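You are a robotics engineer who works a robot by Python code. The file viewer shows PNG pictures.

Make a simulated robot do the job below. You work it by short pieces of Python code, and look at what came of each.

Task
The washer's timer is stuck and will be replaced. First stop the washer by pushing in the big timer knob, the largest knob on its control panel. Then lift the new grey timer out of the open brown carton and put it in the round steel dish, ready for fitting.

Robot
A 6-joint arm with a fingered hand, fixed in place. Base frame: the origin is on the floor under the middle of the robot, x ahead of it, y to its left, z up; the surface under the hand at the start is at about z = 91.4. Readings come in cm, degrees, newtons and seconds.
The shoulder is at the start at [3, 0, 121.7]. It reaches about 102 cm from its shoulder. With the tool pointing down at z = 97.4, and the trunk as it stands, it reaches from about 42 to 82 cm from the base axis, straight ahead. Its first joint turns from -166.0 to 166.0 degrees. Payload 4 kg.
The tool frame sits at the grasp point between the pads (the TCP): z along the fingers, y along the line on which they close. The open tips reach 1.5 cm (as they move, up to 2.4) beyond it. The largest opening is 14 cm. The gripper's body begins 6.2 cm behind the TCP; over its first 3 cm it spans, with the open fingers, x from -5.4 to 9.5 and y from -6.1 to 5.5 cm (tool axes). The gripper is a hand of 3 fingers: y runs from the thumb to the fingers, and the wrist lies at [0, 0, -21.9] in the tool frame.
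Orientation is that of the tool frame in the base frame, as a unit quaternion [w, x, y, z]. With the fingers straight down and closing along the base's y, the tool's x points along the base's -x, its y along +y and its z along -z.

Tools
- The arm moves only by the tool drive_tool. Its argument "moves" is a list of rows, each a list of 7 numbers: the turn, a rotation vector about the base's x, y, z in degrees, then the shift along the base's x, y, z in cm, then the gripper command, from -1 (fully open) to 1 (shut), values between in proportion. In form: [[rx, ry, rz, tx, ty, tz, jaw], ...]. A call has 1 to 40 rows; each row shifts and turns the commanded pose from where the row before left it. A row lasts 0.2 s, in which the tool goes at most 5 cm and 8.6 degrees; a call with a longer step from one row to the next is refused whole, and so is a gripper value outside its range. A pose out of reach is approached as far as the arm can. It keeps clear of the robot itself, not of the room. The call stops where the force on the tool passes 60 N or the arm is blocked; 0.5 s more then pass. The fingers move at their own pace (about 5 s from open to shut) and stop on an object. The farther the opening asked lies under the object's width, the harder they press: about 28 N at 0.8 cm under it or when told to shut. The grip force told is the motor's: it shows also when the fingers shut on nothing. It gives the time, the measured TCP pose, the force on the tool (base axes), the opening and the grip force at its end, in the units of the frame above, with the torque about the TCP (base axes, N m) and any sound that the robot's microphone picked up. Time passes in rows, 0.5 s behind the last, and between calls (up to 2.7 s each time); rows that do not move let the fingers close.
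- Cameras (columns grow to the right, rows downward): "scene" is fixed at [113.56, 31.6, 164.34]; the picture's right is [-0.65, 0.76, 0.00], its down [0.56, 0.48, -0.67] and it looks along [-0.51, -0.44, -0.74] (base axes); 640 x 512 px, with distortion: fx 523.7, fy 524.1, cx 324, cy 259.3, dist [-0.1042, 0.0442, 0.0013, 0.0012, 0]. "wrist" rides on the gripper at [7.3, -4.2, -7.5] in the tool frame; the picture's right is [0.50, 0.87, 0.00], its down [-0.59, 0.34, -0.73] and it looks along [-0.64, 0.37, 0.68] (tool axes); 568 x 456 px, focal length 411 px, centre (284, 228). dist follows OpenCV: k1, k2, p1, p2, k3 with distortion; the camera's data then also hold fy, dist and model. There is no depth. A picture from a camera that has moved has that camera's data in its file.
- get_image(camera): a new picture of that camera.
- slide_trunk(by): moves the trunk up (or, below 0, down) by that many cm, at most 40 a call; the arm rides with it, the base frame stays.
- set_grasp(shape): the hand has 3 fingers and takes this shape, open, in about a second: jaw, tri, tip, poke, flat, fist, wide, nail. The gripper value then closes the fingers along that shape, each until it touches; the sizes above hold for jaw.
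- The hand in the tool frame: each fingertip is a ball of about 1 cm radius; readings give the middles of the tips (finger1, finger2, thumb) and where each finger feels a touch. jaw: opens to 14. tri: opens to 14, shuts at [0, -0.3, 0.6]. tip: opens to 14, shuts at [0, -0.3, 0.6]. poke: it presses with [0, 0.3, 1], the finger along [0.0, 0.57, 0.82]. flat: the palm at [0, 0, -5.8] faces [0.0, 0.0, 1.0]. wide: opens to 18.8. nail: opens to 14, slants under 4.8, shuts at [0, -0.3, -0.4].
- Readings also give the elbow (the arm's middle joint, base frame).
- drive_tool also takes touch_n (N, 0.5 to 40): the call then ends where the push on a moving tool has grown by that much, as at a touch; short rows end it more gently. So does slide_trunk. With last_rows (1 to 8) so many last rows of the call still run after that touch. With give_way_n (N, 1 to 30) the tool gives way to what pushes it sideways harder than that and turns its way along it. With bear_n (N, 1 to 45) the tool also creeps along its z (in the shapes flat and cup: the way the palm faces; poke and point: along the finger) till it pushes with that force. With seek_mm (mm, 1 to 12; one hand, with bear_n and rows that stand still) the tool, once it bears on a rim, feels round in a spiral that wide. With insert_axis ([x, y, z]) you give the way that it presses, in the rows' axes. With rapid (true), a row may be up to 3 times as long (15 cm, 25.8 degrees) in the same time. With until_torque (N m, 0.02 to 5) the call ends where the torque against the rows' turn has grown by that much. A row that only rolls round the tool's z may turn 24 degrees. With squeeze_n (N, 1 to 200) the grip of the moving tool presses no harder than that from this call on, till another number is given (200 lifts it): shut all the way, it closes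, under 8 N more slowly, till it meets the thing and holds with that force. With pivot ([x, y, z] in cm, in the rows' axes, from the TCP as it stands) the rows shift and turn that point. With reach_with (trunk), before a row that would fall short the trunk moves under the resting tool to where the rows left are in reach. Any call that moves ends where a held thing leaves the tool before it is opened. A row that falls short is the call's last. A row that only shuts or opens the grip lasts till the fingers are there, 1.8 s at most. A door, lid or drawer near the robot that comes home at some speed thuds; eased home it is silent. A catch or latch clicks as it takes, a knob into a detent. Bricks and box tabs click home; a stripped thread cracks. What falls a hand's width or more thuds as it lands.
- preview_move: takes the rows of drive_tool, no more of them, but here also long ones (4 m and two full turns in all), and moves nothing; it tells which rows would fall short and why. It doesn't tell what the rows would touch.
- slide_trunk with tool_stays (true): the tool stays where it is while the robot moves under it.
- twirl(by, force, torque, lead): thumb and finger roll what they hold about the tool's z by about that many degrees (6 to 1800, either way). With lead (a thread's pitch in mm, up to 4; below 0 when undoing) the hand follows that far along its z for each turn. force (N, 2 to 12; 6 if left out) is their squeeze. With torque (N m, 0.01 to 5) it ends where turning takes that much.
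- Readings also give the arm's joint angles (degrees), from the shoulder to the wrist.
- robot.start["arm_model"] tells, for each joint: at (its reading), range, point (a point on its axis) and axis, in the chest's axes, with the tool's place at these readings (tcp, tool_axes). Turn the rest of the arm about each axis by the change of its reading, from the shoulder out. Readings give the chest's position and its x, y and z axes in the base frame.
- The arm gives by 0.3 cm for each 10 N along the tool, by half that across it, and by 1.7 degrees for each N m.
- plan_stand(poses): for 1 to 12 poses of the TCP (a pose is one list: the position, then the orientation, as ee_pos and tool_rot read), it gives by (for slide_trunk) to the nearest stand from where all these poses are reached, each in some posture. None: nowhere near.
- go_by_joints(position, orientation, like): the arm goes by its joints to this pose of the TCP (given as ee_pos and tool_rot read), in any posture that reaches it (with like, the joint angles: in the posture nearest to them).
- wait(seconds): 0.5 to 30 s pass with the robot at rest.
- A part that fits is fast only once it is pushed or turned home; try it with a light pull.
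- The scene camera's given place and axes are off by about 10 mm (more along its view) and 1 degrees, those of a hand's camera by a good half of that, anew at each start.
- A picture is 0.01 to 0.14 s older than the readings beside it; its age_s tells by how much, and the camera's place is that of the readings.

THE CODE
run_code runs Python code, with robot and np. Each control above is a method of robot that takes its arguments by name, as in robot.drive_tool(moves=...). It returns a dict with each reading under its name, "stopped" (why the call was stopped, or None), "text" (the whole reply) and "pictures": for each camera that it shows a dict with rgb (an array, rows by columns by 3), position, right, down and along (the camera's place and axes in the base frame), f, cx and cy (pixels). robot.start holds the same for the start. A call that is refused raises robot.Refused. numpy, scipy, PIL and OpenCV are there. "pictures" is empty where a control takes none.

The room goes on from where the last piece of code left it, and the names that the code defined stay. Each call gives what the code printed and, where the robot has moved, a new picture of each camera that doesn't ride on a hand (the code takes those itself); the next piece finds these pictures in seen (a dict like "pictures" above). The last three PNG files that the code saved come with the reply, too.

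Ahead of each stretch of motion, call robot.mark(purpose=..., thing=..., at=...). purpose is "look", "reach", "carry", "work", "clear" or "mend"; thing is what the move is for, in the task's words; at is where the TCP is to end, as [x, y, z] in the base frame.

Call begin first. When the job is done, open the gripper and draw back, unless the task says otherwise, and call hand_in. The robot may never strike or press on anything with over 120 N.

Request:
begin()

```text
The code runs in /workdir/runs/start0.
t: 0.0
ee_pos: [56.44, 15.74, 123.25]
tool_rot: [0.0, 0.001, 1.0, 0.0]
force: [-0.2, 0.4, -0.1]
torque: [0.0, 0.04, 0.01]
gripper_width: 14.02
gripper_force: 0.1
shape: jaw
fingertips: [[7.07, 3.94, 0.65], [-6.97, 3.94, 0.62], [0.02, -8.0, 0.64]]
joint angles: [-16.4, 21.8, 0.0, 107.6, 0.0, 90.0, -73.6]
elbow: [16.39, 3.88, 155.44]
trunk travel left (down, up): [-21.6, 37.4]
chest position: [-0.07, -0.01, 121.58]
chest axes: [[1.0, 0.0002, -0.0002], [-0.0002, 1.0, -0.0001], [0.0002, 0.0001, 1.0]]
at 0 s; pictures: scene
```

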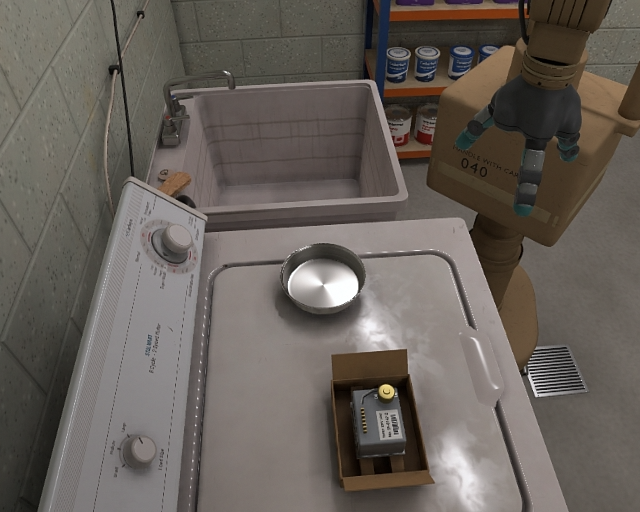

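```python
from PIL import Image
import cv2
print(robot.start.keys())
print({k:v for k,v in robot.start.items() if k not in('pictures',)})
s=robot.get_image(camera="scene"); w=robot.get_image(camera="wrist")
S0=s['pictures']['scene'];W0=w['pictures']['wrist']
for p in (S0,W0): print({k:v for k,v in p.items() if k!='rgb'})
Image.fromarray(S0['rgb']).resize((1280,1024),Image.LANCZOS).save('s.png')
Image.fromarray(W0['rgb']).resize((1136,912),Image.LANCZOS).save('w.png')
```

```text
dict_keys(['stopped', 'text', 't', 'ee_pos', 'tool_rot', 'force', 'torque', 'gripper_width', 'gripper_force', 'shape', 'fingertips', 'joint angles', 'elbow', 'trunk travel left (down, up)', 'chest position', 'chest axes', 'pictures', 'arm_model'])
{'stopped': None, 'text': 't: 0.0\nee_pos: [56.44, 15.74, 123.25]\ntool_rot: [0.0, 0.001, 1.0, 0.0]\nforce: [-0.2, 0.4, -0.1]\ntorque: [0.0, 0.04, 0.01]\ngripper_width: 14.02\ngripper_force: 0.1\nshape: jaw\nfingertips: [[7.07, 3.94, 0.65], [-6.97, 3.94, 0.62], [0.02, -8.0, 0.64]]\njoint angles: [-16.4, 21.8, 0.0, 107.6, 0.0, 90.0, -73.6]\nelbow: [16.39, 3.88, 155.44]\ntrunk travel left (down, up): [-21.6, 37.4]\nchest position: [-0.07, -0.01, 121.58]\nchest axes: [[1.0, 0.0002, -0.0002], [-0.0002, 1.0, -0.0001], [0.0002, 0.0001, 1.0]]', 't': 0.0, 'ee_pos': [56.44, 15.74, 123.25], 'tool_rot': [0.0, 0.001, 1.0, 0.0], 'force': [-0.2, 0.4, -0.1], 'torque': [0.0, 0.04, 0.01], 'gripper_width': 14.02, 'gripper_force': 0.1, 'shape': 'jaw', 'fingertips': [[7.07, 3.94, 0.65], [-6.97, 3.94, 0.62], [0.02, -8.0, 0.64]], 'joint angles': [-16.4, 21.8, 0.0, 107.6, 0.0, 90.0, -73.6], 'elbow': [16.39, 3.88, 155.44], 'trunk travel left (down, up)': [-21.6, 37.4], 'chest position': [-0.07, -0.01, 121.58], 'chest axes': [[1.0, 0.0002, -0.0002], [-0.0002, 1.0, -0.0001], [0.0002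, 0.0001, 1.0]], 'arm_model': {'at': [-16.4, 21.83, 0.0, 107.56, -0.01, 90.0, -73.6], 'range': [[-164.0, 164.0], [-52.0, 84.0], [0.0, 0.0], [28.0, 167.0], [-164.0, 164.0], [-115.0, 115.0], [-172.0, 172.0]], 'point': [[2.98, -0.01, -16.54], [2.97, -0.01, 0.03], [6.87, 1.13, 10.16], [15.95, 3.81, 33.82], [46.68, 12.85, 23.69], [56.28, 15.68, 23.69], [56.28, 15.68, 17.19]], 'axis': [[0.0002, 0.0001, -1.0], [0.0, 0.0, 0.0], [0.0, 0.0, 0.0], [0.0, 0.0, 0.0], [0.9593, 0.2824, 0.0002], [-0.2824, 0.9593, 0.0], [0.0003, 0.0, -1.0]], 'slides': [False, False, False, False, False, False, False], 'tcp': [56.28, 15.68, 1.79], 'tool_axes': [[-1.0, -0.0001, -0.0003], [-0.0001, 1.0, 0.0], [0.0003, 0.0, -1.0]]}}
{'position': array([113.56,  31.6 , 164.34]), 'right': array([-0.6469,  0.7625,  0.    ]), 'down': array([ 0.5629,  0.4776, -0.6746]), 'along': array([-0.5144, -0.4364, -0.7382]), 'f': 523.7, 'cx': 324.0, 'cy': 259.3, 'fy': 524.1, 'dist': array([-0.1042,  0.0442,  0.0013,  0.0012,  0.    ]), 'model': 'radial', 'age_s': 0.026}
{'position': array([ 49.  ,  11.43, 130.8 ]), 'right': array([-4.999e-01,  8.661e-01, -2.000e-04]), 'down': array([0.5878, 0.3395, 0.7343]), 'along': array([ 0.636 ,  0.3669, -0.6789]), 'f': 411.4, 'cx': 284.0, 'cy': 228.0, 'age_s': 0.033}
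at 2 s; pictures: s.png, w.png
```

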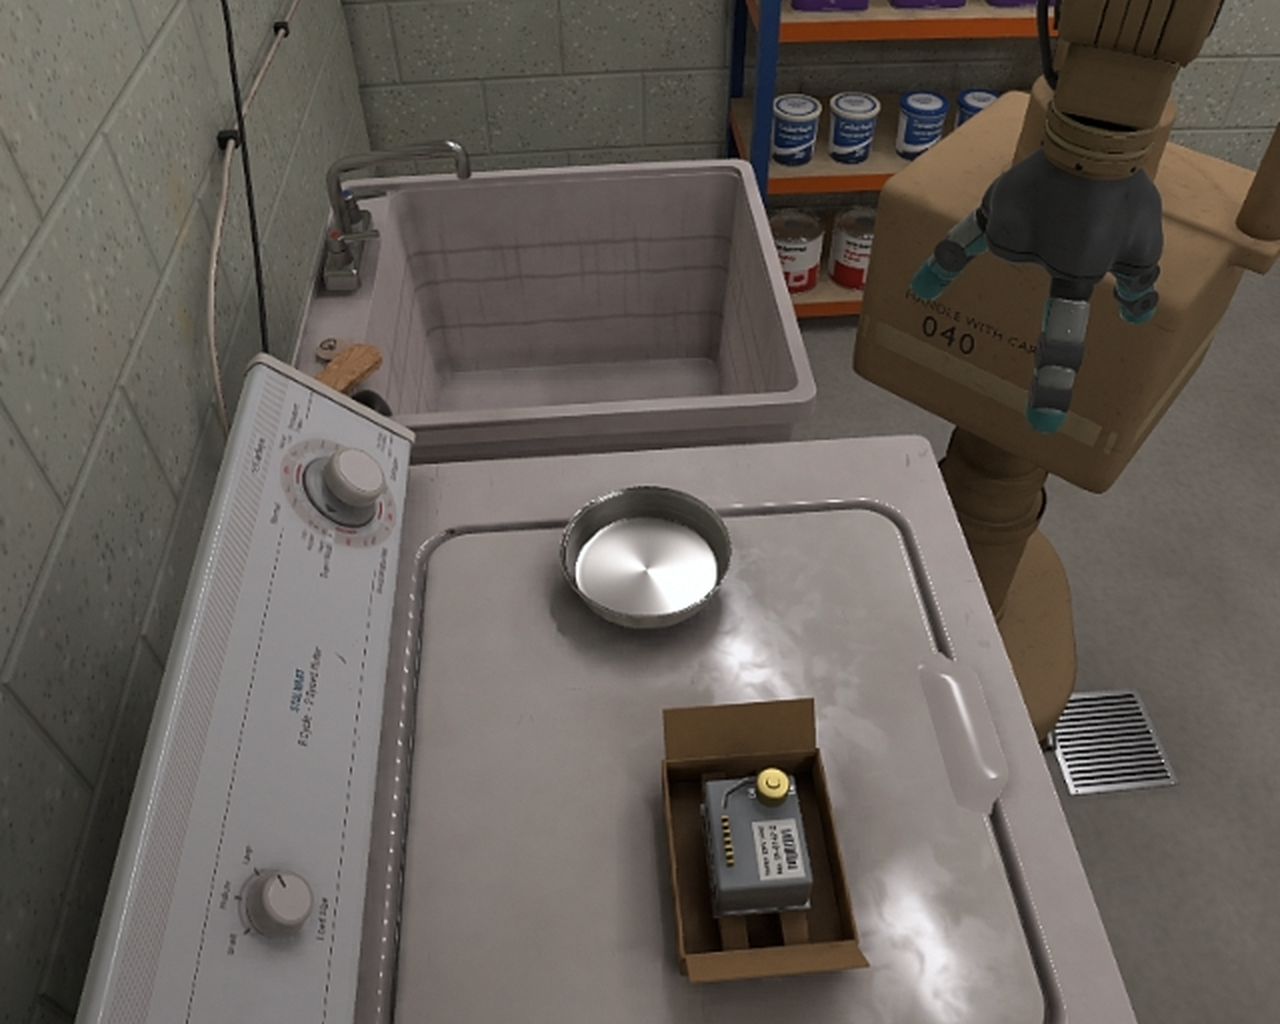

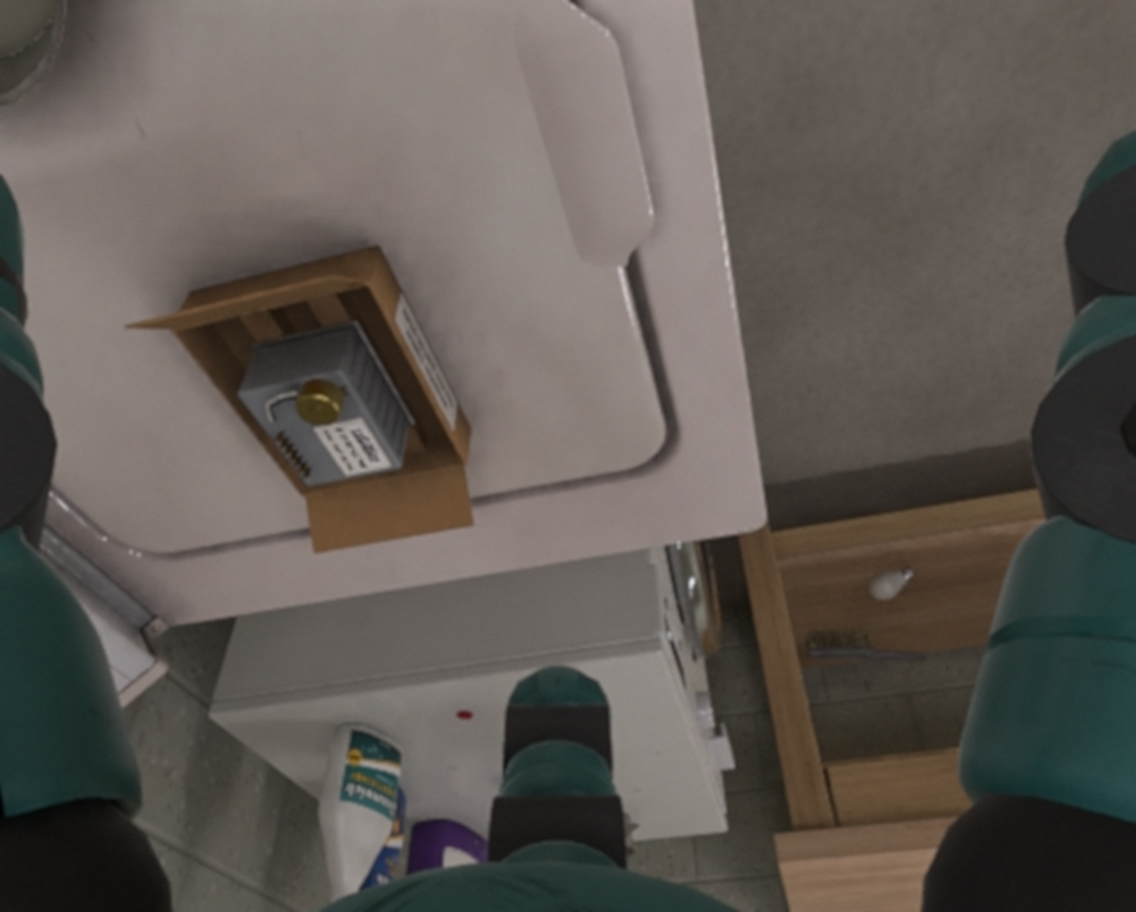

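```python
from scipy.spatial.transform import Rotation as Rot
from PIL import ImageDraw
np.set_printoptions(precision=3,suppress=True)
def ray(P,u,v):
    K=np.array([[P['f'],0,P['cx']],[0,P.get('fy',P['f']),P['cy']],[0,0,1]])
    d=np.array(P.get('dist',np.zeros(5)),float)
    x,y=cv2.undistortPoints(np.array([[[u,v]]],float),K,d)[0,0]
    r=x*np.array(P['right'])+y*np.array(P['down'])+np.array(P['along'])
    return np.array(P['position'],float),r/np.linalg.norm(r)
def onz(P,u,v,z):
    o,r=ray(P,u,v); return o+r*(z-o[2])/r[2]
def proj(P,X):
    X=np.atleast_2d(np.array(X,float))-np.array(P['position'])
    c=np.stack([X@P['right'],X@P['down'],X@P['along']],1)
    K=np.array([[P['f'],0,P['cx']],[0,P.get('fy',P['f']),P['cy']],[0,0,1]])
    return cv2.projectPoints(c,np.zeros(3),np.zeros(3),K,np.array(P.get('dist',np.zeros(5)),float))[0][:,0]
def tri(*obs):
    A=np.zeros((3,3));b=np.zeros(3);rs=[]
    for P,u,v in obs:
        o,r=ray(P,u,v);M=np.eye(3)-np.outer(r,r);A+=M;b+=M@o;rs.append((o,M))
    X=np.linalg.solve(A,b)
    return X,[round(float(np.linalg.norm(M@(X-o))),2) for o,M in rs]
def crop(P,box,k,name,pts=None,gain=1.0,grid=10):
    x0,y0,x1,y1=box
    a=np.clip(255*(P['rgb'][y0:y1,x0:x1]/255.)**(1/gain),0,255).astype(np.uint8)
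    im=Image.fromarray(a).resize(((x1-x0)*k,(y1-y0)*k),Image.BICUBIC)
    d=ImageDraw.Draw(im)
    for x in range((x0//grid+1)*grid,x1,grid):
        X=(x-x0+.5)*k; d.line([X,0,X,8],fill='red'); d.text((X-8,9),str(x),fill='red')
    for y in range((y0//grid+1)*grid,y1,grid):
        Y=(y-y0+.5)*k; d.line([0,Y,8,Y],fill='red'); d.text((10,Y-5),str(y),fill='red')
    if pts is not None:
        for u,v in pts:
            X=(u-x0+.5)*k;Y=(v-y0+.5)*k; d.ellipse([X-2,Y-2,X+2,Y+2],fill='lime')
    im.save(name)
crop(S0,(110,170,230,300),8,'a.png')
crop(S0,(320,340,450,500),7,'b.png',gain=1.4)
crop(W0,(50,110,250,290),6,'c.png',gain=1.4)
```

```text
at 2 s; pictures: a.png, b.png, c.png
```

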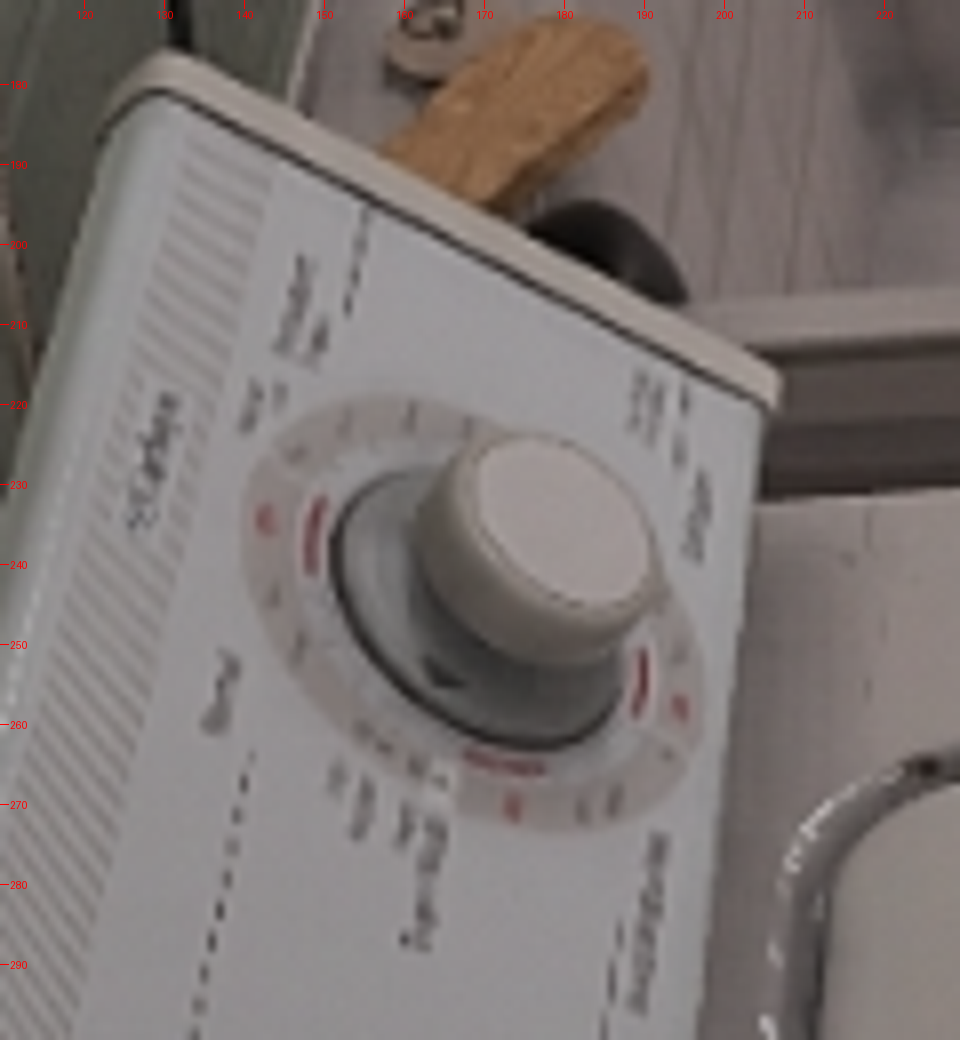

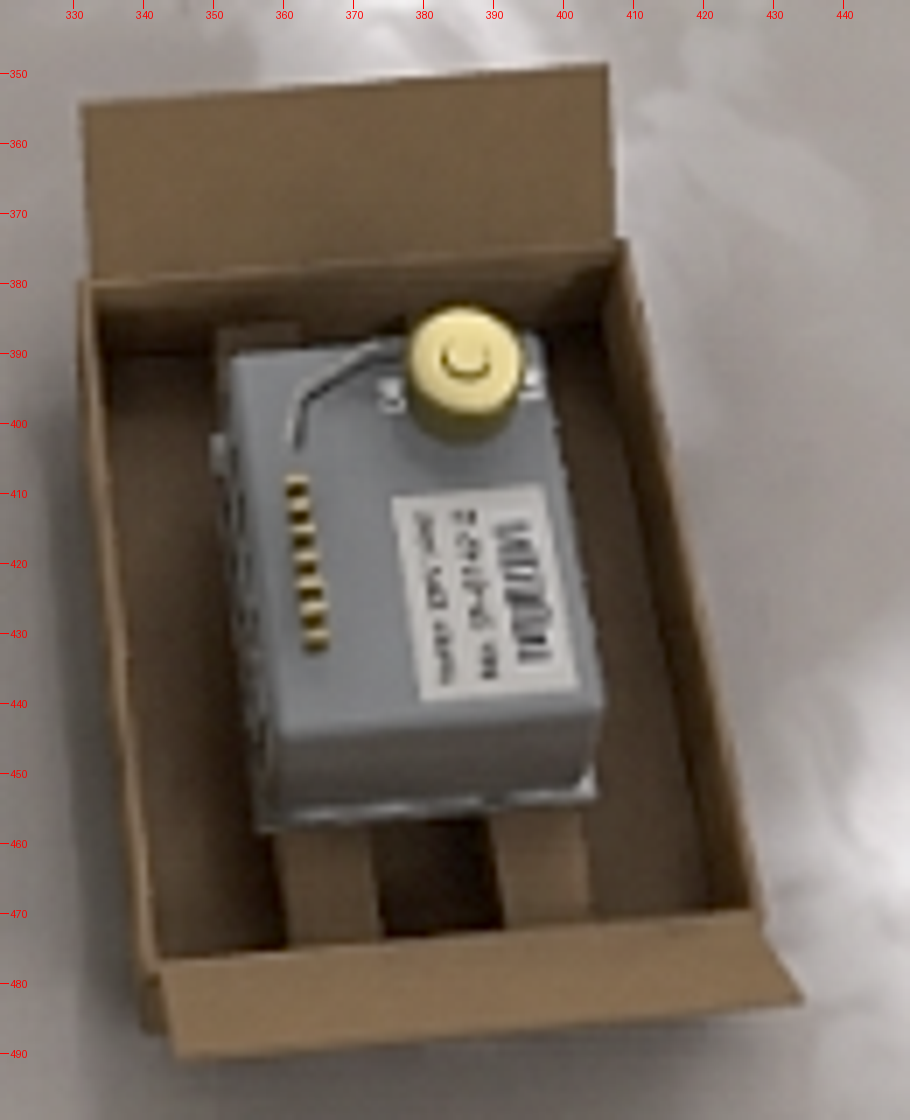

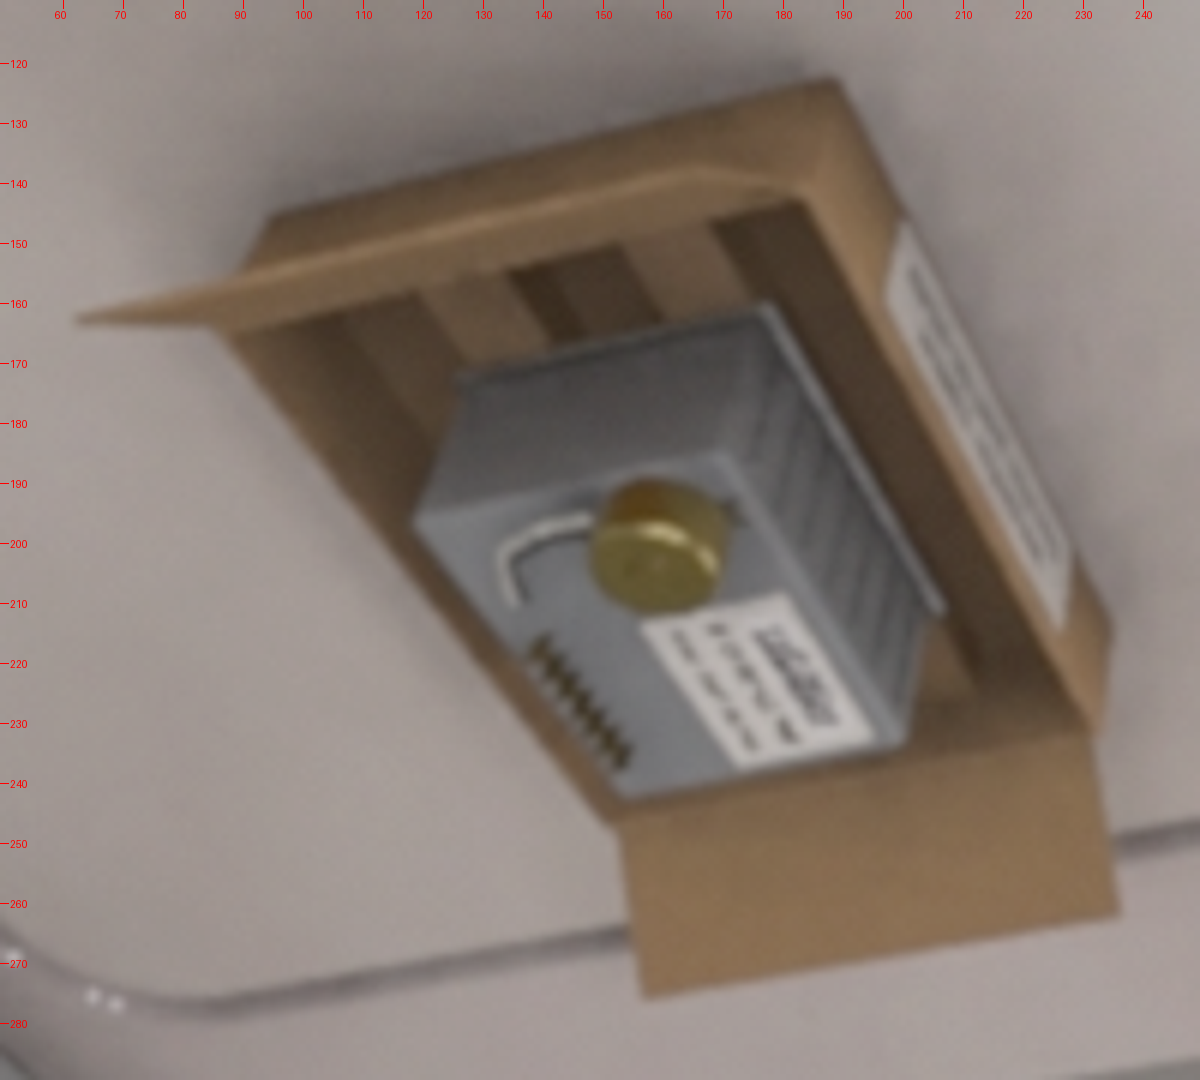

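```python
def cs(X,Y,box,k): return (box[0]+X/k-.5,box[1]+Y/k-.5)
bS=(320,340);bW=(50,110)
pairs={'motor':((466,355),(655,567)),
't_farL':((233,355),(414,520)),'t_farR':((541,337),(727,454)),'t_nearR':((601,714),(902,742)),'t_nearL':((280,735),(625,797)),
'lab1':((392,497),(641,622)),'lab2':((541,486),(783,593)),'lab3':((578,689),(873,742)),'lab4':((421,700),(738,769)),
'flapFL':((81,104),(75,320)),'flapFR':((608,64),(700,165)),'flapNR':((803,1000),(1121,914)),'flapNL':((175,1060),(643,998)),
'rimFL':((80,281),(215,330)),'rimFR':((626,240),(812,190)),'rimNR':((762,912),(1100,735)),'rimNL':((142,964),(612,827)),
'plateNR':((596,799),(944,610))}
PP={}
for k,(a,b) in pairs.items():
    PP[k]=(cs(*a,bS,7),cs(*b,bW,6))
    print(k,*tri((S0,*PP[k][0]),(W0,*PP[k][1])))
for n,p in dict(a=(270,215),b=(836,76),c=(1113,625)).items(): print(n,onz(W0,*cs(*p,bW,6),91.4))
print('boxNL bottom',onz(S0,*cs(143,1030,bS,7),91.4))
for n,p in dict(corner=(464,219),front=(568,511),side=(206,232),panelbase1=(204,240),panelbase2=(178,511),dish=(324,284)).items(): print(n,onz(S0,*p,91.4))
print(onz(W0,382,263,91.4),onz(W0,347,0,91.4),onz(W0,85,312,91.4))
R0=Rot.from_quat([0.001,1,0,0]).as_matrix()
tips=np.array(robot.start['ee_pos'])+np.array(robot.start['fingertips'])@R0.T
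print(tips,proj(S0,tips),proj(W0,tips))
crop(S0,(440,100,600,230),7,'a.png',pts=proj(S0,tips),gain=1.5)
crop(S0,(270,230,380,330),9,'b.png')
crop(S0,(100,410,180,490),10,'c.png')
```

```text
motor [81.508 15.271 99.598] [0.25, 0.25]
t_farL [83.85  11.356 98.308] [0.28, 0.28]
t_farR [79.574 15.767 98.266] [0.35, 0.35]
t_nearR [85.285 21.213 98.122] [0.33, 0.33]
t_nearL [89.489 16.904 98.25 ] [0.29, 0.29]
lab1 [84.316 15.647 98.354] [0.28, 0.28]
lab2 [82.277 17.71  98.345] [0.31, 0.31]
lab3 [85.268 20.64  98.391] [0.33, 0.33]
lab4 [87.325 18.555 98.428] [0.28, 0.28]
flapFL [81.541  5.502 98.844] [0.27, 0.27]
flapFR [73.638 13.347 98.76 ] [0.26, 0.26]
flapNR [87.599 27.106 98.57 ] [0.34, 0.34]
flapNL [95.516 19.223 98.583] [0.3, 0.3]
rimFL [83.491  7.131 95.957] [0.27, 0.27]
rimFR [75.337 15.332 95.951] [0.3, 0.3]
rimNR [85.589 25.43  95.799] [0.33, 0.33]
rimNL [93.738 17.248 95.787] [0.18, 0.18]
plateNR [85.175 21.552 94.358] [0.34, 0.34]
a [84.671  6.65  91.4  ]
b [76.262 15.027 91.4  ]
c [86.756 25.519 91.4  ]
boxNL bottom [93.428 17.359 91.4  ]
corner [35.688  3.083 91.4  ]
front [76.447 43.158 91.4  ]
side [ 72.333 -34.241  91.4  ]
panelbase1 [ 74.07  -32.834  91.4  ]
panelbase2 [110.131   3.034  91.4  ]
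dish [67.345 -7.607 91.4  ]
[85.233 49.911 91.4  ] [57.479 22.728 91.4  ] [123.336  12.717  91.4  ]
[[ 49.378  19.694 122.6  ]
 [ 63.418  19.666 122.63 ]
 [ 56.404   7.74  122.61 ]] [[564.521 158.218]
 [519.097 211.011]
 [461.73  146.291]] [[608.408  88.68 ]
 [282.316 350.267]
 [-34.195  93.505]]
at 2 s; pictures: a.png, b.png, c.png
```

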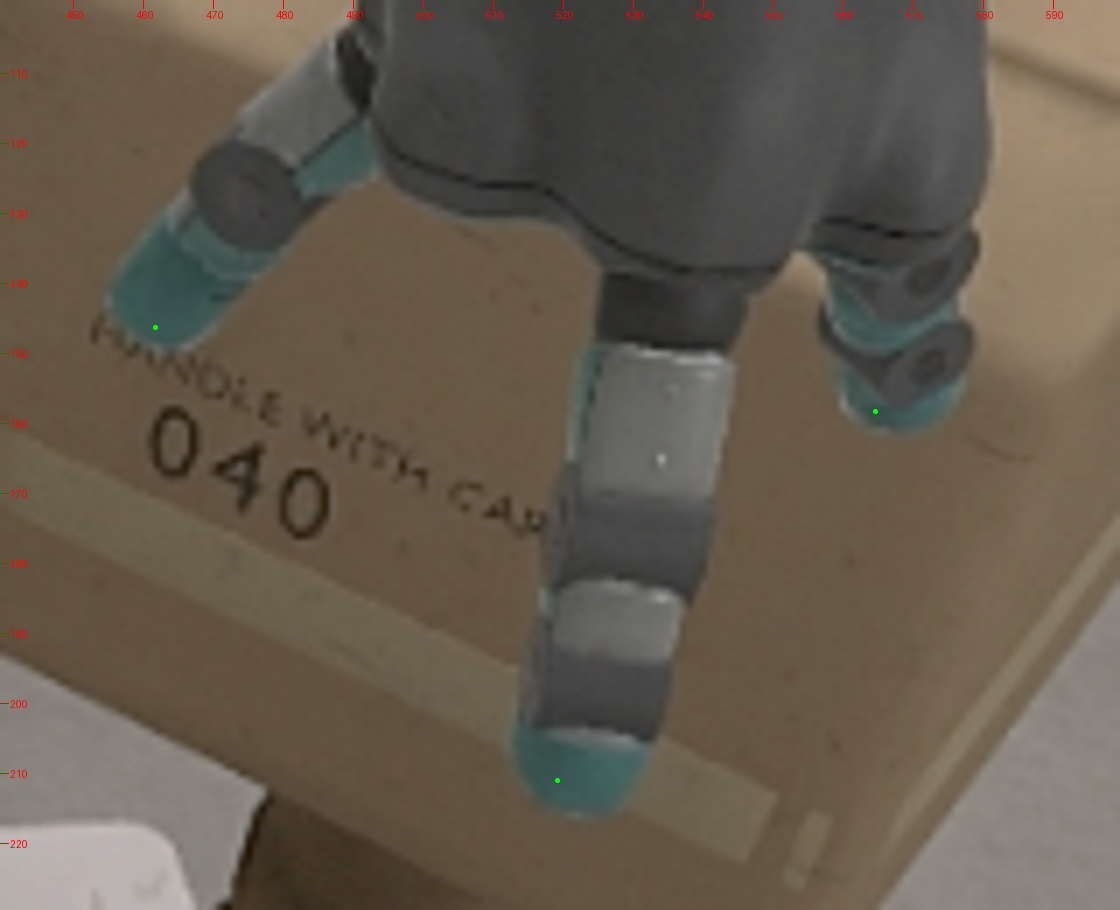

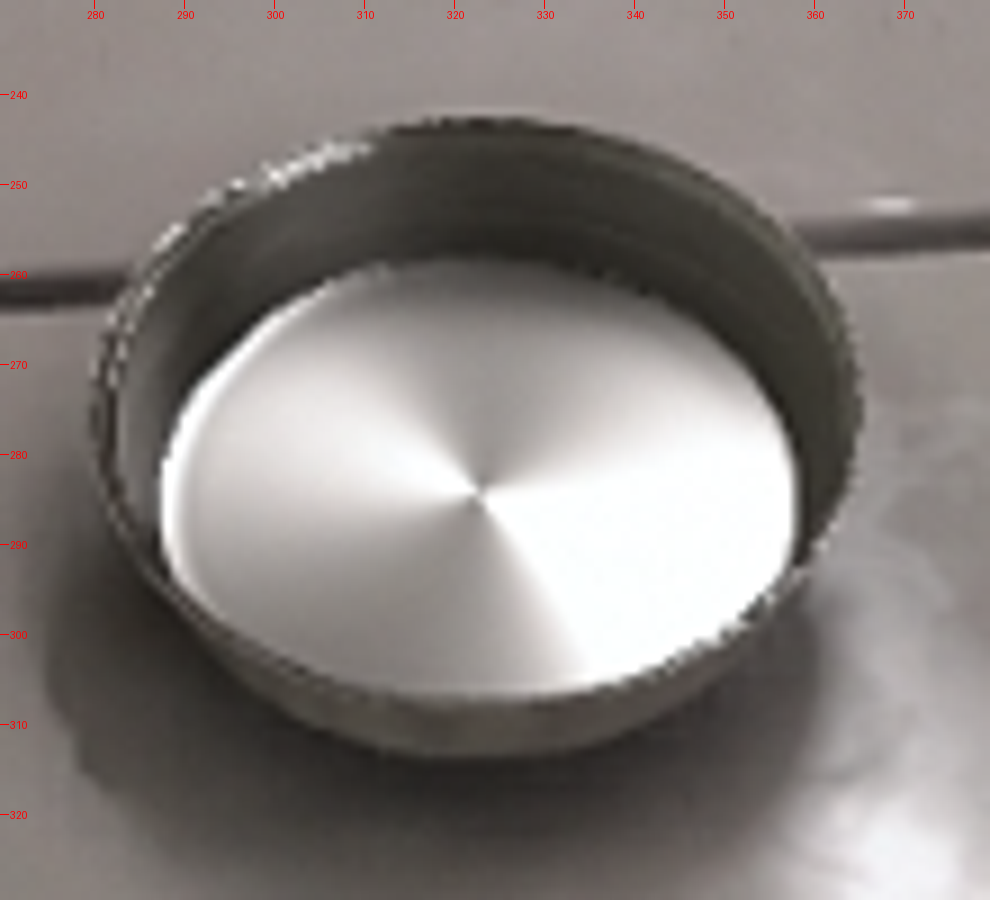

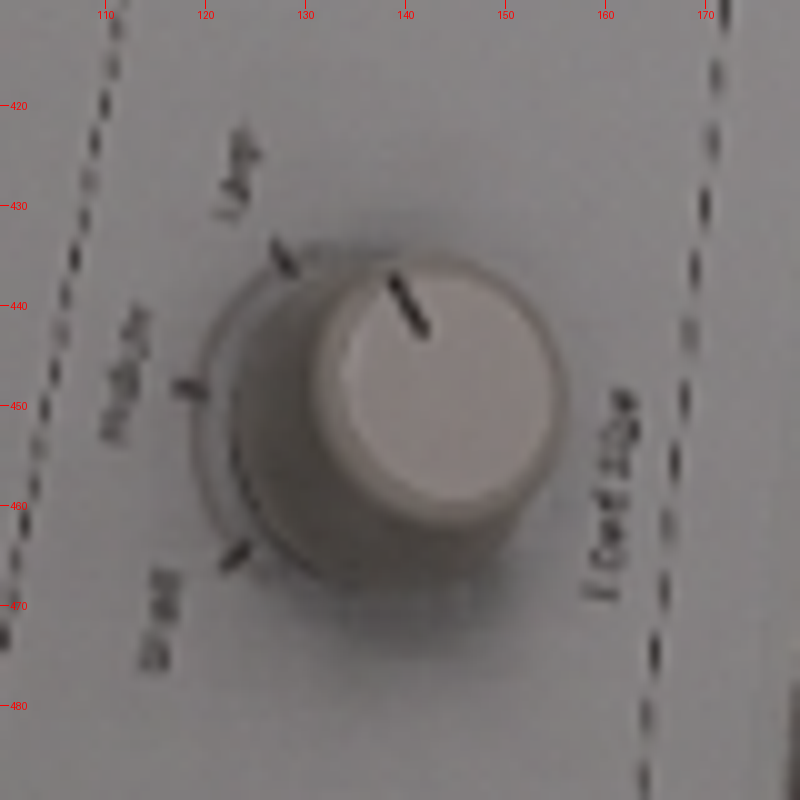

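```python
from scipy.optimize import least_squares
ang=np.radians(44.5);U=np.array([np.cos(ang),np.sin(ang),0]);B=np.array([np.sin(ang),-np.cos(ang),0]);Z=np.array([0,0,1.])
def onp(P,u,v,n,d):
    o,r=ray(P,u,v); return o+r*(d-o@n)/(r@n)
def ubz(X): return np.array([X@U,X@B,X[2]])
bK=(110,170)
for p in [(765,408),(180,95),(150,92),(100,145),(757,500)]:
    print(p,ubz(onp(S0,*cs(*p,bK,8),U,28.8)))
def fitc(P,pts,n0,d):
    # circle on a plane with free tilt, through a point at range d
    def f(x):
        t=x[0];n=-B*np.sin(t)+Z*np.cos(t)
        o,r=ray(P,x[1],x[2]);c=o+r*d
        return [np.linalg.norm(onp(P,*p,n,c@n)-c)-x[3] for p in pts]
    m=np.mean(pts,0);r=least_squares(f,[n0,m[0],m[1],3]);return np.degrees(r.x[0]),r.x[1:],np.abs(r.fun).max()
ring=[cs(*p,bK,8) for p in [(390,392),(300,420),(243,520),(260,630),(330,730),(420,800),(550,833),(660,795),(703,700),(682,605)]]
face=[cs(*p,bK,8) for p in [(530,437),(482,465),(478,510),(520,577),(590,604),(640,582),(650,535),(610,465)]]
print(fitc(S0,ring,0.9,95));print(fitc(S0,face,0.9,92))
for d in (88,90,92,94,96):
    o,r=ray(S0,168.4,246);o2,r2=ray(S0,179.8,234.5);print(d,ubz(o+r*d),ubz(o2+r2*d))
```

```text
(765, 408) [28.8   74.499 95.639]
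(180, 95) [ 28.8    85.886 106.075]
(150, 92) [ 28.8    86.526 106.208]
(100, 145) [ 28.8    88.041 104.796]
(757, 500) [28.8   75.197 92.595]
(np.float64(42.30107061342737), array([169.25 , 245.832,   5.745]), np.float64(0.12324681369315904))
(np.float64(39.68526021986687), array([180.094, 234.413,   2.166]), np.float64(0.14685465487743787))
88 [ 43.013  78.012 103.603] [ 41.46   76.136 104.549]
90 [ 41.646  78.488 102.223] [ 40.058  76.57  103.191]
92 [ 40.28   78.964 100.842] [ 38.656  77.003 101.832]
94 [38.913 79.441 99.462] [ 37.254  77.437 100.473]
96 [37.546 79.917 98.082] [35.853 77.871 99.114]
at 2 s; pictures: none, as the robot has not moved
```

```python
def Rq(q): return Rot.from_quat([q[1],q[2],q[3],q[0]])
def qR(R): q=R.as_quat(); return [float(q[3]),float(q[0]),float(q[1]),float(q[2])]
def down(yaz,lean=0,leandir=None):
    y=np.array([np.cos(np.radians(yaz)),np.sin(np.radians(yaz)),0]);z=-Z;x=np.cross(y,z)
    R=Rot.from_matrix(np.stack([x,y,z],1))
    if lean: R=Rot.from_rotvec(np.cross(-Z,leandir)*np.radians(lean))*R
    return R
def rows_path(ps,Rs,js):
    return [[*map(float,np.degrees((Rs[i+1]*Rs[i].inv()).as_rotvec())),*map(float,ps[i+1]-ps[i]),float(js[i+1])] for i in range(len(ps)-1)]
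def bez(cp,s):
    cp=[np.array(c,float) for c in cp]
    while len(cp)>1: cp=[a*(1-s)+b*s for a,b in zip(cp[:-1],cp[1:])]
    return cp[0]
def ease(n,a=0.25):
    t=(np.arange(n)+.5)/n; v=np.minimum(1,np.minimum(t,1-t)/a); return np.r_[0,np.cumsum(v)/v.sum()]
def path(cp,Ra,Rb,j0,j1,n):
    s=ease(n);rv=(Rb*Ra.inv()).as_rotvec()
    return rows_path([bez(cp,t) for t in s],[Rot.from_rotvec(rv*t)*Ra for t in s],[j0+(j1-j0)*t for t in s])
def chk(rows):
    a=np.array(rows);print('rows',len(a),'max turn',np.linalg.norm(a[:,:3],axis=1).max(),'max shift',np.linalg.norm(a[:,3:6],axis=1).max())
t=np.radians(42.5);N=-B*np.sin(t)+Z*np.cos(t)
K=39.5*U+76.75*B+102.65*Z
p0=np.array(robot.start['ee_pos']);Rs=Rq(robot.start['tool_rot'])
for lean in (8,15,20,25):
    Rk=down(-45.5,lean,B);pk=K-1.5*N-Rk.apply([0,.3,1])
    print(lean,pk,robot.preview_move(moves=rows_path([p0,pk],[Rs,Rk],[-1,-1]))['text'])
T=np.array([84.55,16.3,97.0])
for lean in (8,10,12,14,16):
    Rg=down(44.5,lean,U)
    print(lean,robot.preview_move(moves=rows_path([p0,T-U*0.8],[Rs,Rg],[-1,-1]))['text'])
```

```text
8 [ 82.373 -27.468 102.493] would fall short: row 1 (row 1: joint 2 at its end (1 is at the shoulder); short by 1.8 cm and 4.0 degrees; no clear posture reaches the last pose from here; it does with the tool turned by [0.0, -30.0, 3.0] degrees about the base axes; with reach_with the robot looks for a place from which the rows are in reach)
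fingertips at the last pose, as now bent (base frame): [[90.1, -25.5, 102.6], [80.1, -35.3, 102.6], [76.7, -21.9, 100.9]]
15 [ 82.294 -27.388 102.432] every row is in reach
fingertips at the last pose, as now bent (base frame): [[90.0, -25.4, 103.0], [80.0, -35.2, 103.0], [76.8, -22.0, 99.9]]
20 [ 82.241 -27.334 102.381] every row is in reach
fingertips at the last pose, as now bent (base frame): [[89.9, -25.3, 103.3], [79.9, -35.1, 103.3], [77.0, -22.2, 99.2]]
25 [ 82.192 -27.283 102.324] every row is in reach
fingertips at the last pose, as now bent (base frame): [[89.8, -25.2, 103.6], [79.8, -35.0, 103.6], [77.1, -22.3, 98.5]]
8 would fall short: row 1 (row 1: joint 2 at its end (1 is at the shoulder); short by 0.8 cm and 1.0 degrees; the last pose is in reach with the trunk moved by -5.0 cm; with reach_with the robot looks for a place from which the rows are in reach)
fingertips at the last pose, as now bent (base frame): [[81.8, 23.5, 97.1], [91.6, 13.5, 97.1], [78.3, 10.2, 95.4]]
10 every row is in reach
fingertips at the last pose, as now bent (base frame): [[81.8, 23.5, 97.2], [91.6, 13.5, 97.3], [78.3, 10.2, 95.2]]
12 every row is in reach
fingertips at the last pose, as now bent (base frame): [[81.8, 23.5, 97.4], [91.6, 13.5, 97.4], [78.4, 10.3, 94.9]]
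14 every row is in reach
fingertips at the last pose, as now bent (base frame): [[81.8, 23.5, 97.5], [91.6, 13.5, 97.5], [78.4, 10.3, 94.6]]
16 every row is in reach
fingertips at the last pose, as now bent (base frame): [[81.8, 23.5, 97.7], [91.6, 13.5, 97.7], [78.5, 10.4, 94.4]]
at 5 s; pictures: scene
```

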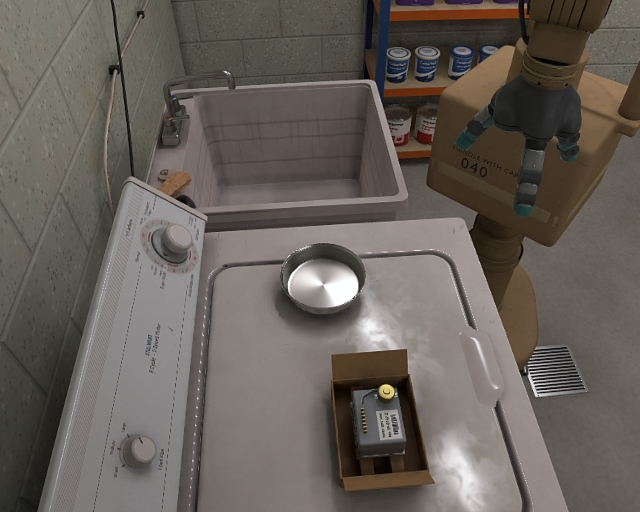

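```python
Rk=down(-45.5,18,B);TIP=np.array([0,.3,1.])
pre=K+7*N-Rk.apply(TIP)
robot.mark(purpose="reach",thing="big timer knob",at=[float(x) for x in pre])
r=robot.set_grasp(shape="poke");print(r['text'])
W=robot.get_image(camera="wrist")['pictures']['wrist'];Image.fromarray(W['rgb']).save('w.png')
S=robot.get_image(camera="scene")['pictures']['scene']
def tipsb(r): return np.array(r['ee_pos'])+Rq(r['tool_rot']).apply(np.array(r['fingertips']))
crop(S,(440,70,600,230),6,'a.png',pts=proj(S,tipsb(r)),gain=1.5)
```

```text
t: 6.7
ee_pos: [56.44, 15.73, 123.25]
tool_rot: [0.0, 0.001, 1.0, 0.0]
force: [0.1, 0.3, 0.7]
torque: [-0.02, -0.02, 0.02]
gripper_width: 0.0
gripper_force: 0.0
shape: poke
fingertips: [[2.86, 1.67, -1.77], [-2.85, 1.68, -1.69], [0.0, -0.38, 0.1]]
joint angles: [-16.4, 21.8, 0.0, 107.6, 0.0, 90.0, -73.6]
elbow: [16.39, 3.88, 155.44]
trunk travel left (down, up): [-21.6, 37.4]
chest position: [-0.07, -0.0, 121.58]
chest axes: [[1.0, 0.0, -0.0002], [0.0, 1.0, -0.0001], [0.0002, 0.0001, 1.0]]
at 7 s; pictures: scene, w.png, a.png
```

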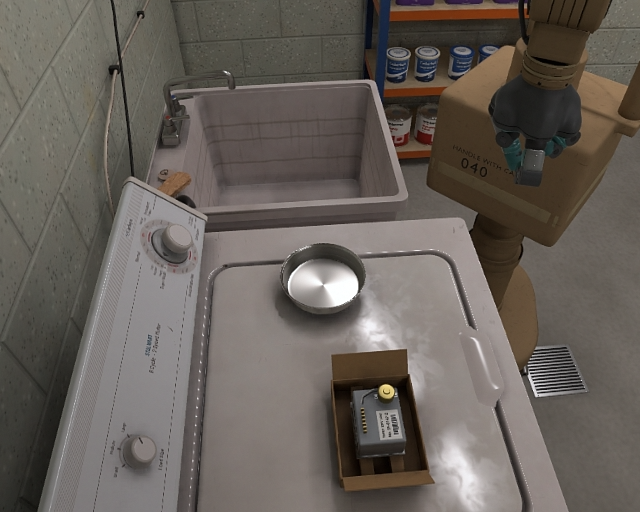

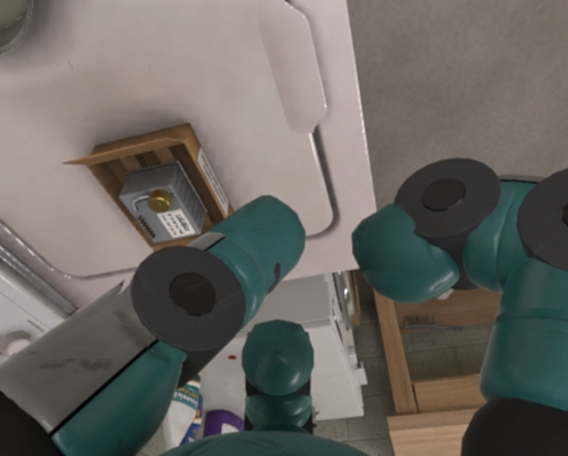

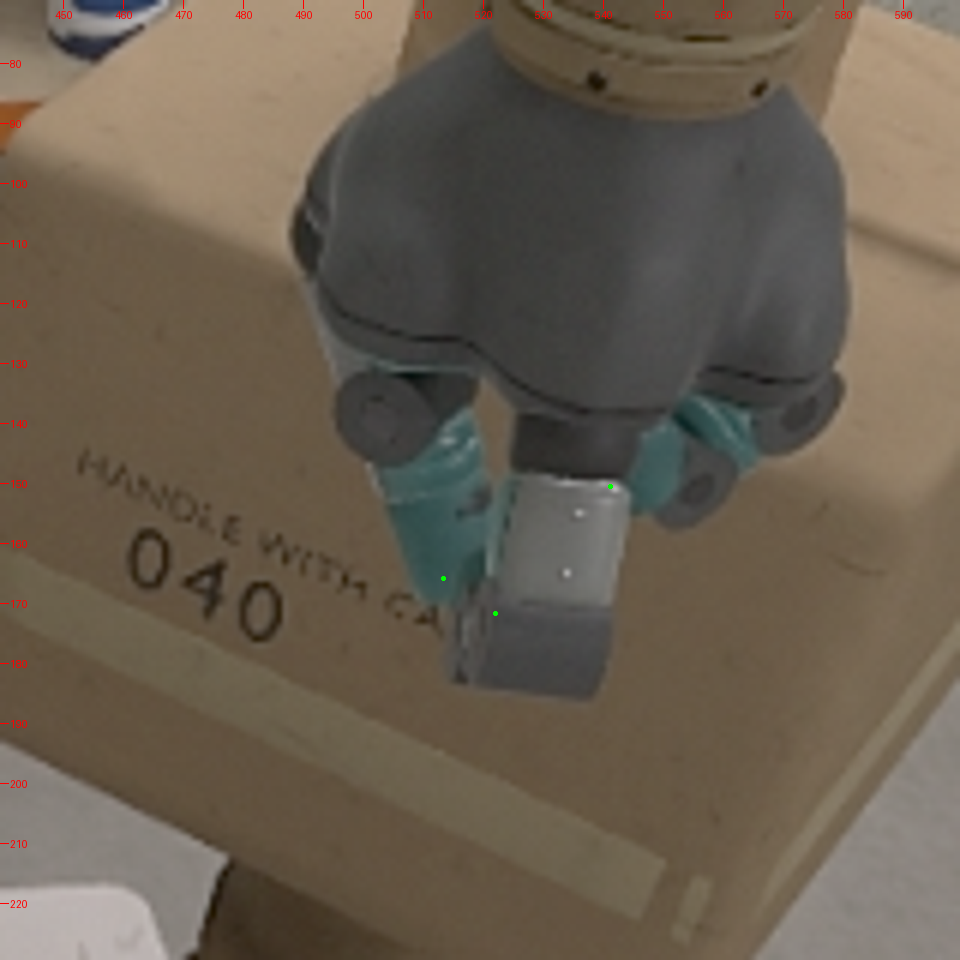

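```python
Rk=down(-45.5,22,B);BALL=np.array([0,-.38,.1])
pre=K+8*N-Rk.apply(BALL)
robot.mark(purpose="reach",thing="big timer knob",at=[float(x) for x in pre])
p0=np.array(r['ee_pos']);Rs=Rq(r['tool_rot'])
rows=path([p0,pre+12*N,pre],Rs,Rk,-1,-1,22);chk(rows)
pv=robot.preview_move(moves=rows);print(pv['text'])
if 'every row' in pv['text']:
    r=robot.drive_tool(moves=rows);print(r['text']);cmdP,cmdR=pre.copy(),Rk
    W1=robot.get_image(camera="wrist")['pictures']['wrist'];S1=robot.get_image(camera="scene")['pictures']['scene'];r1=r
    crop(W1,(0,0,568,456),2,'w.png',pts=proj(W1,K),grid=50)
    crop(S1,(110,130,300,300),6,'a.png',pts=proj(S1,tipsb(r)),gain=1.3)
```

```text
rows 22 max turn 8.234761569996095 max shift 3.962943979604828
every row is in reach
fingertips at the last pose, as now bent (base frame): [[81.0, -22.0, 111.2], [76.8, -26.2, 111.2], [78.1, -23.3, 108.7]]
t: 12.2
ee_pos: [78.09, -23.49, 108.77]
tool_rot: [0.176, 0.907, 0.375, 0.07]
force: [-0.1, 1.0, -0.1]
torque: [-0.03, 0.04, -0.02]
gripper_width: 0.0
gripper_force: 0.0
shape: poke
fingertips: [[3.01, 1.71, -1.79], [-3.0, 1.67, -1.77], [0.0, -0.38, 0.1]]
joint angles: [14.2, 56.8, 0.0, 111.7, -11.9, 71.5, 32.9]
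elbow: [32.47, -7.38, 141.81]
joints allow a turn about the tool's z of: [140.0, -200.0]
trunk travel left (down, up): [-21.6, 37.4]
chest position: [-0.06, -0.02, 121.58]
chest axes: [[1.0, 0.0, -0.0003], [0.0, 1.0, 0.0], [0.0003, 0.0, 1.0]]
at 13 s; pictures: scene, w.png, a.png
```

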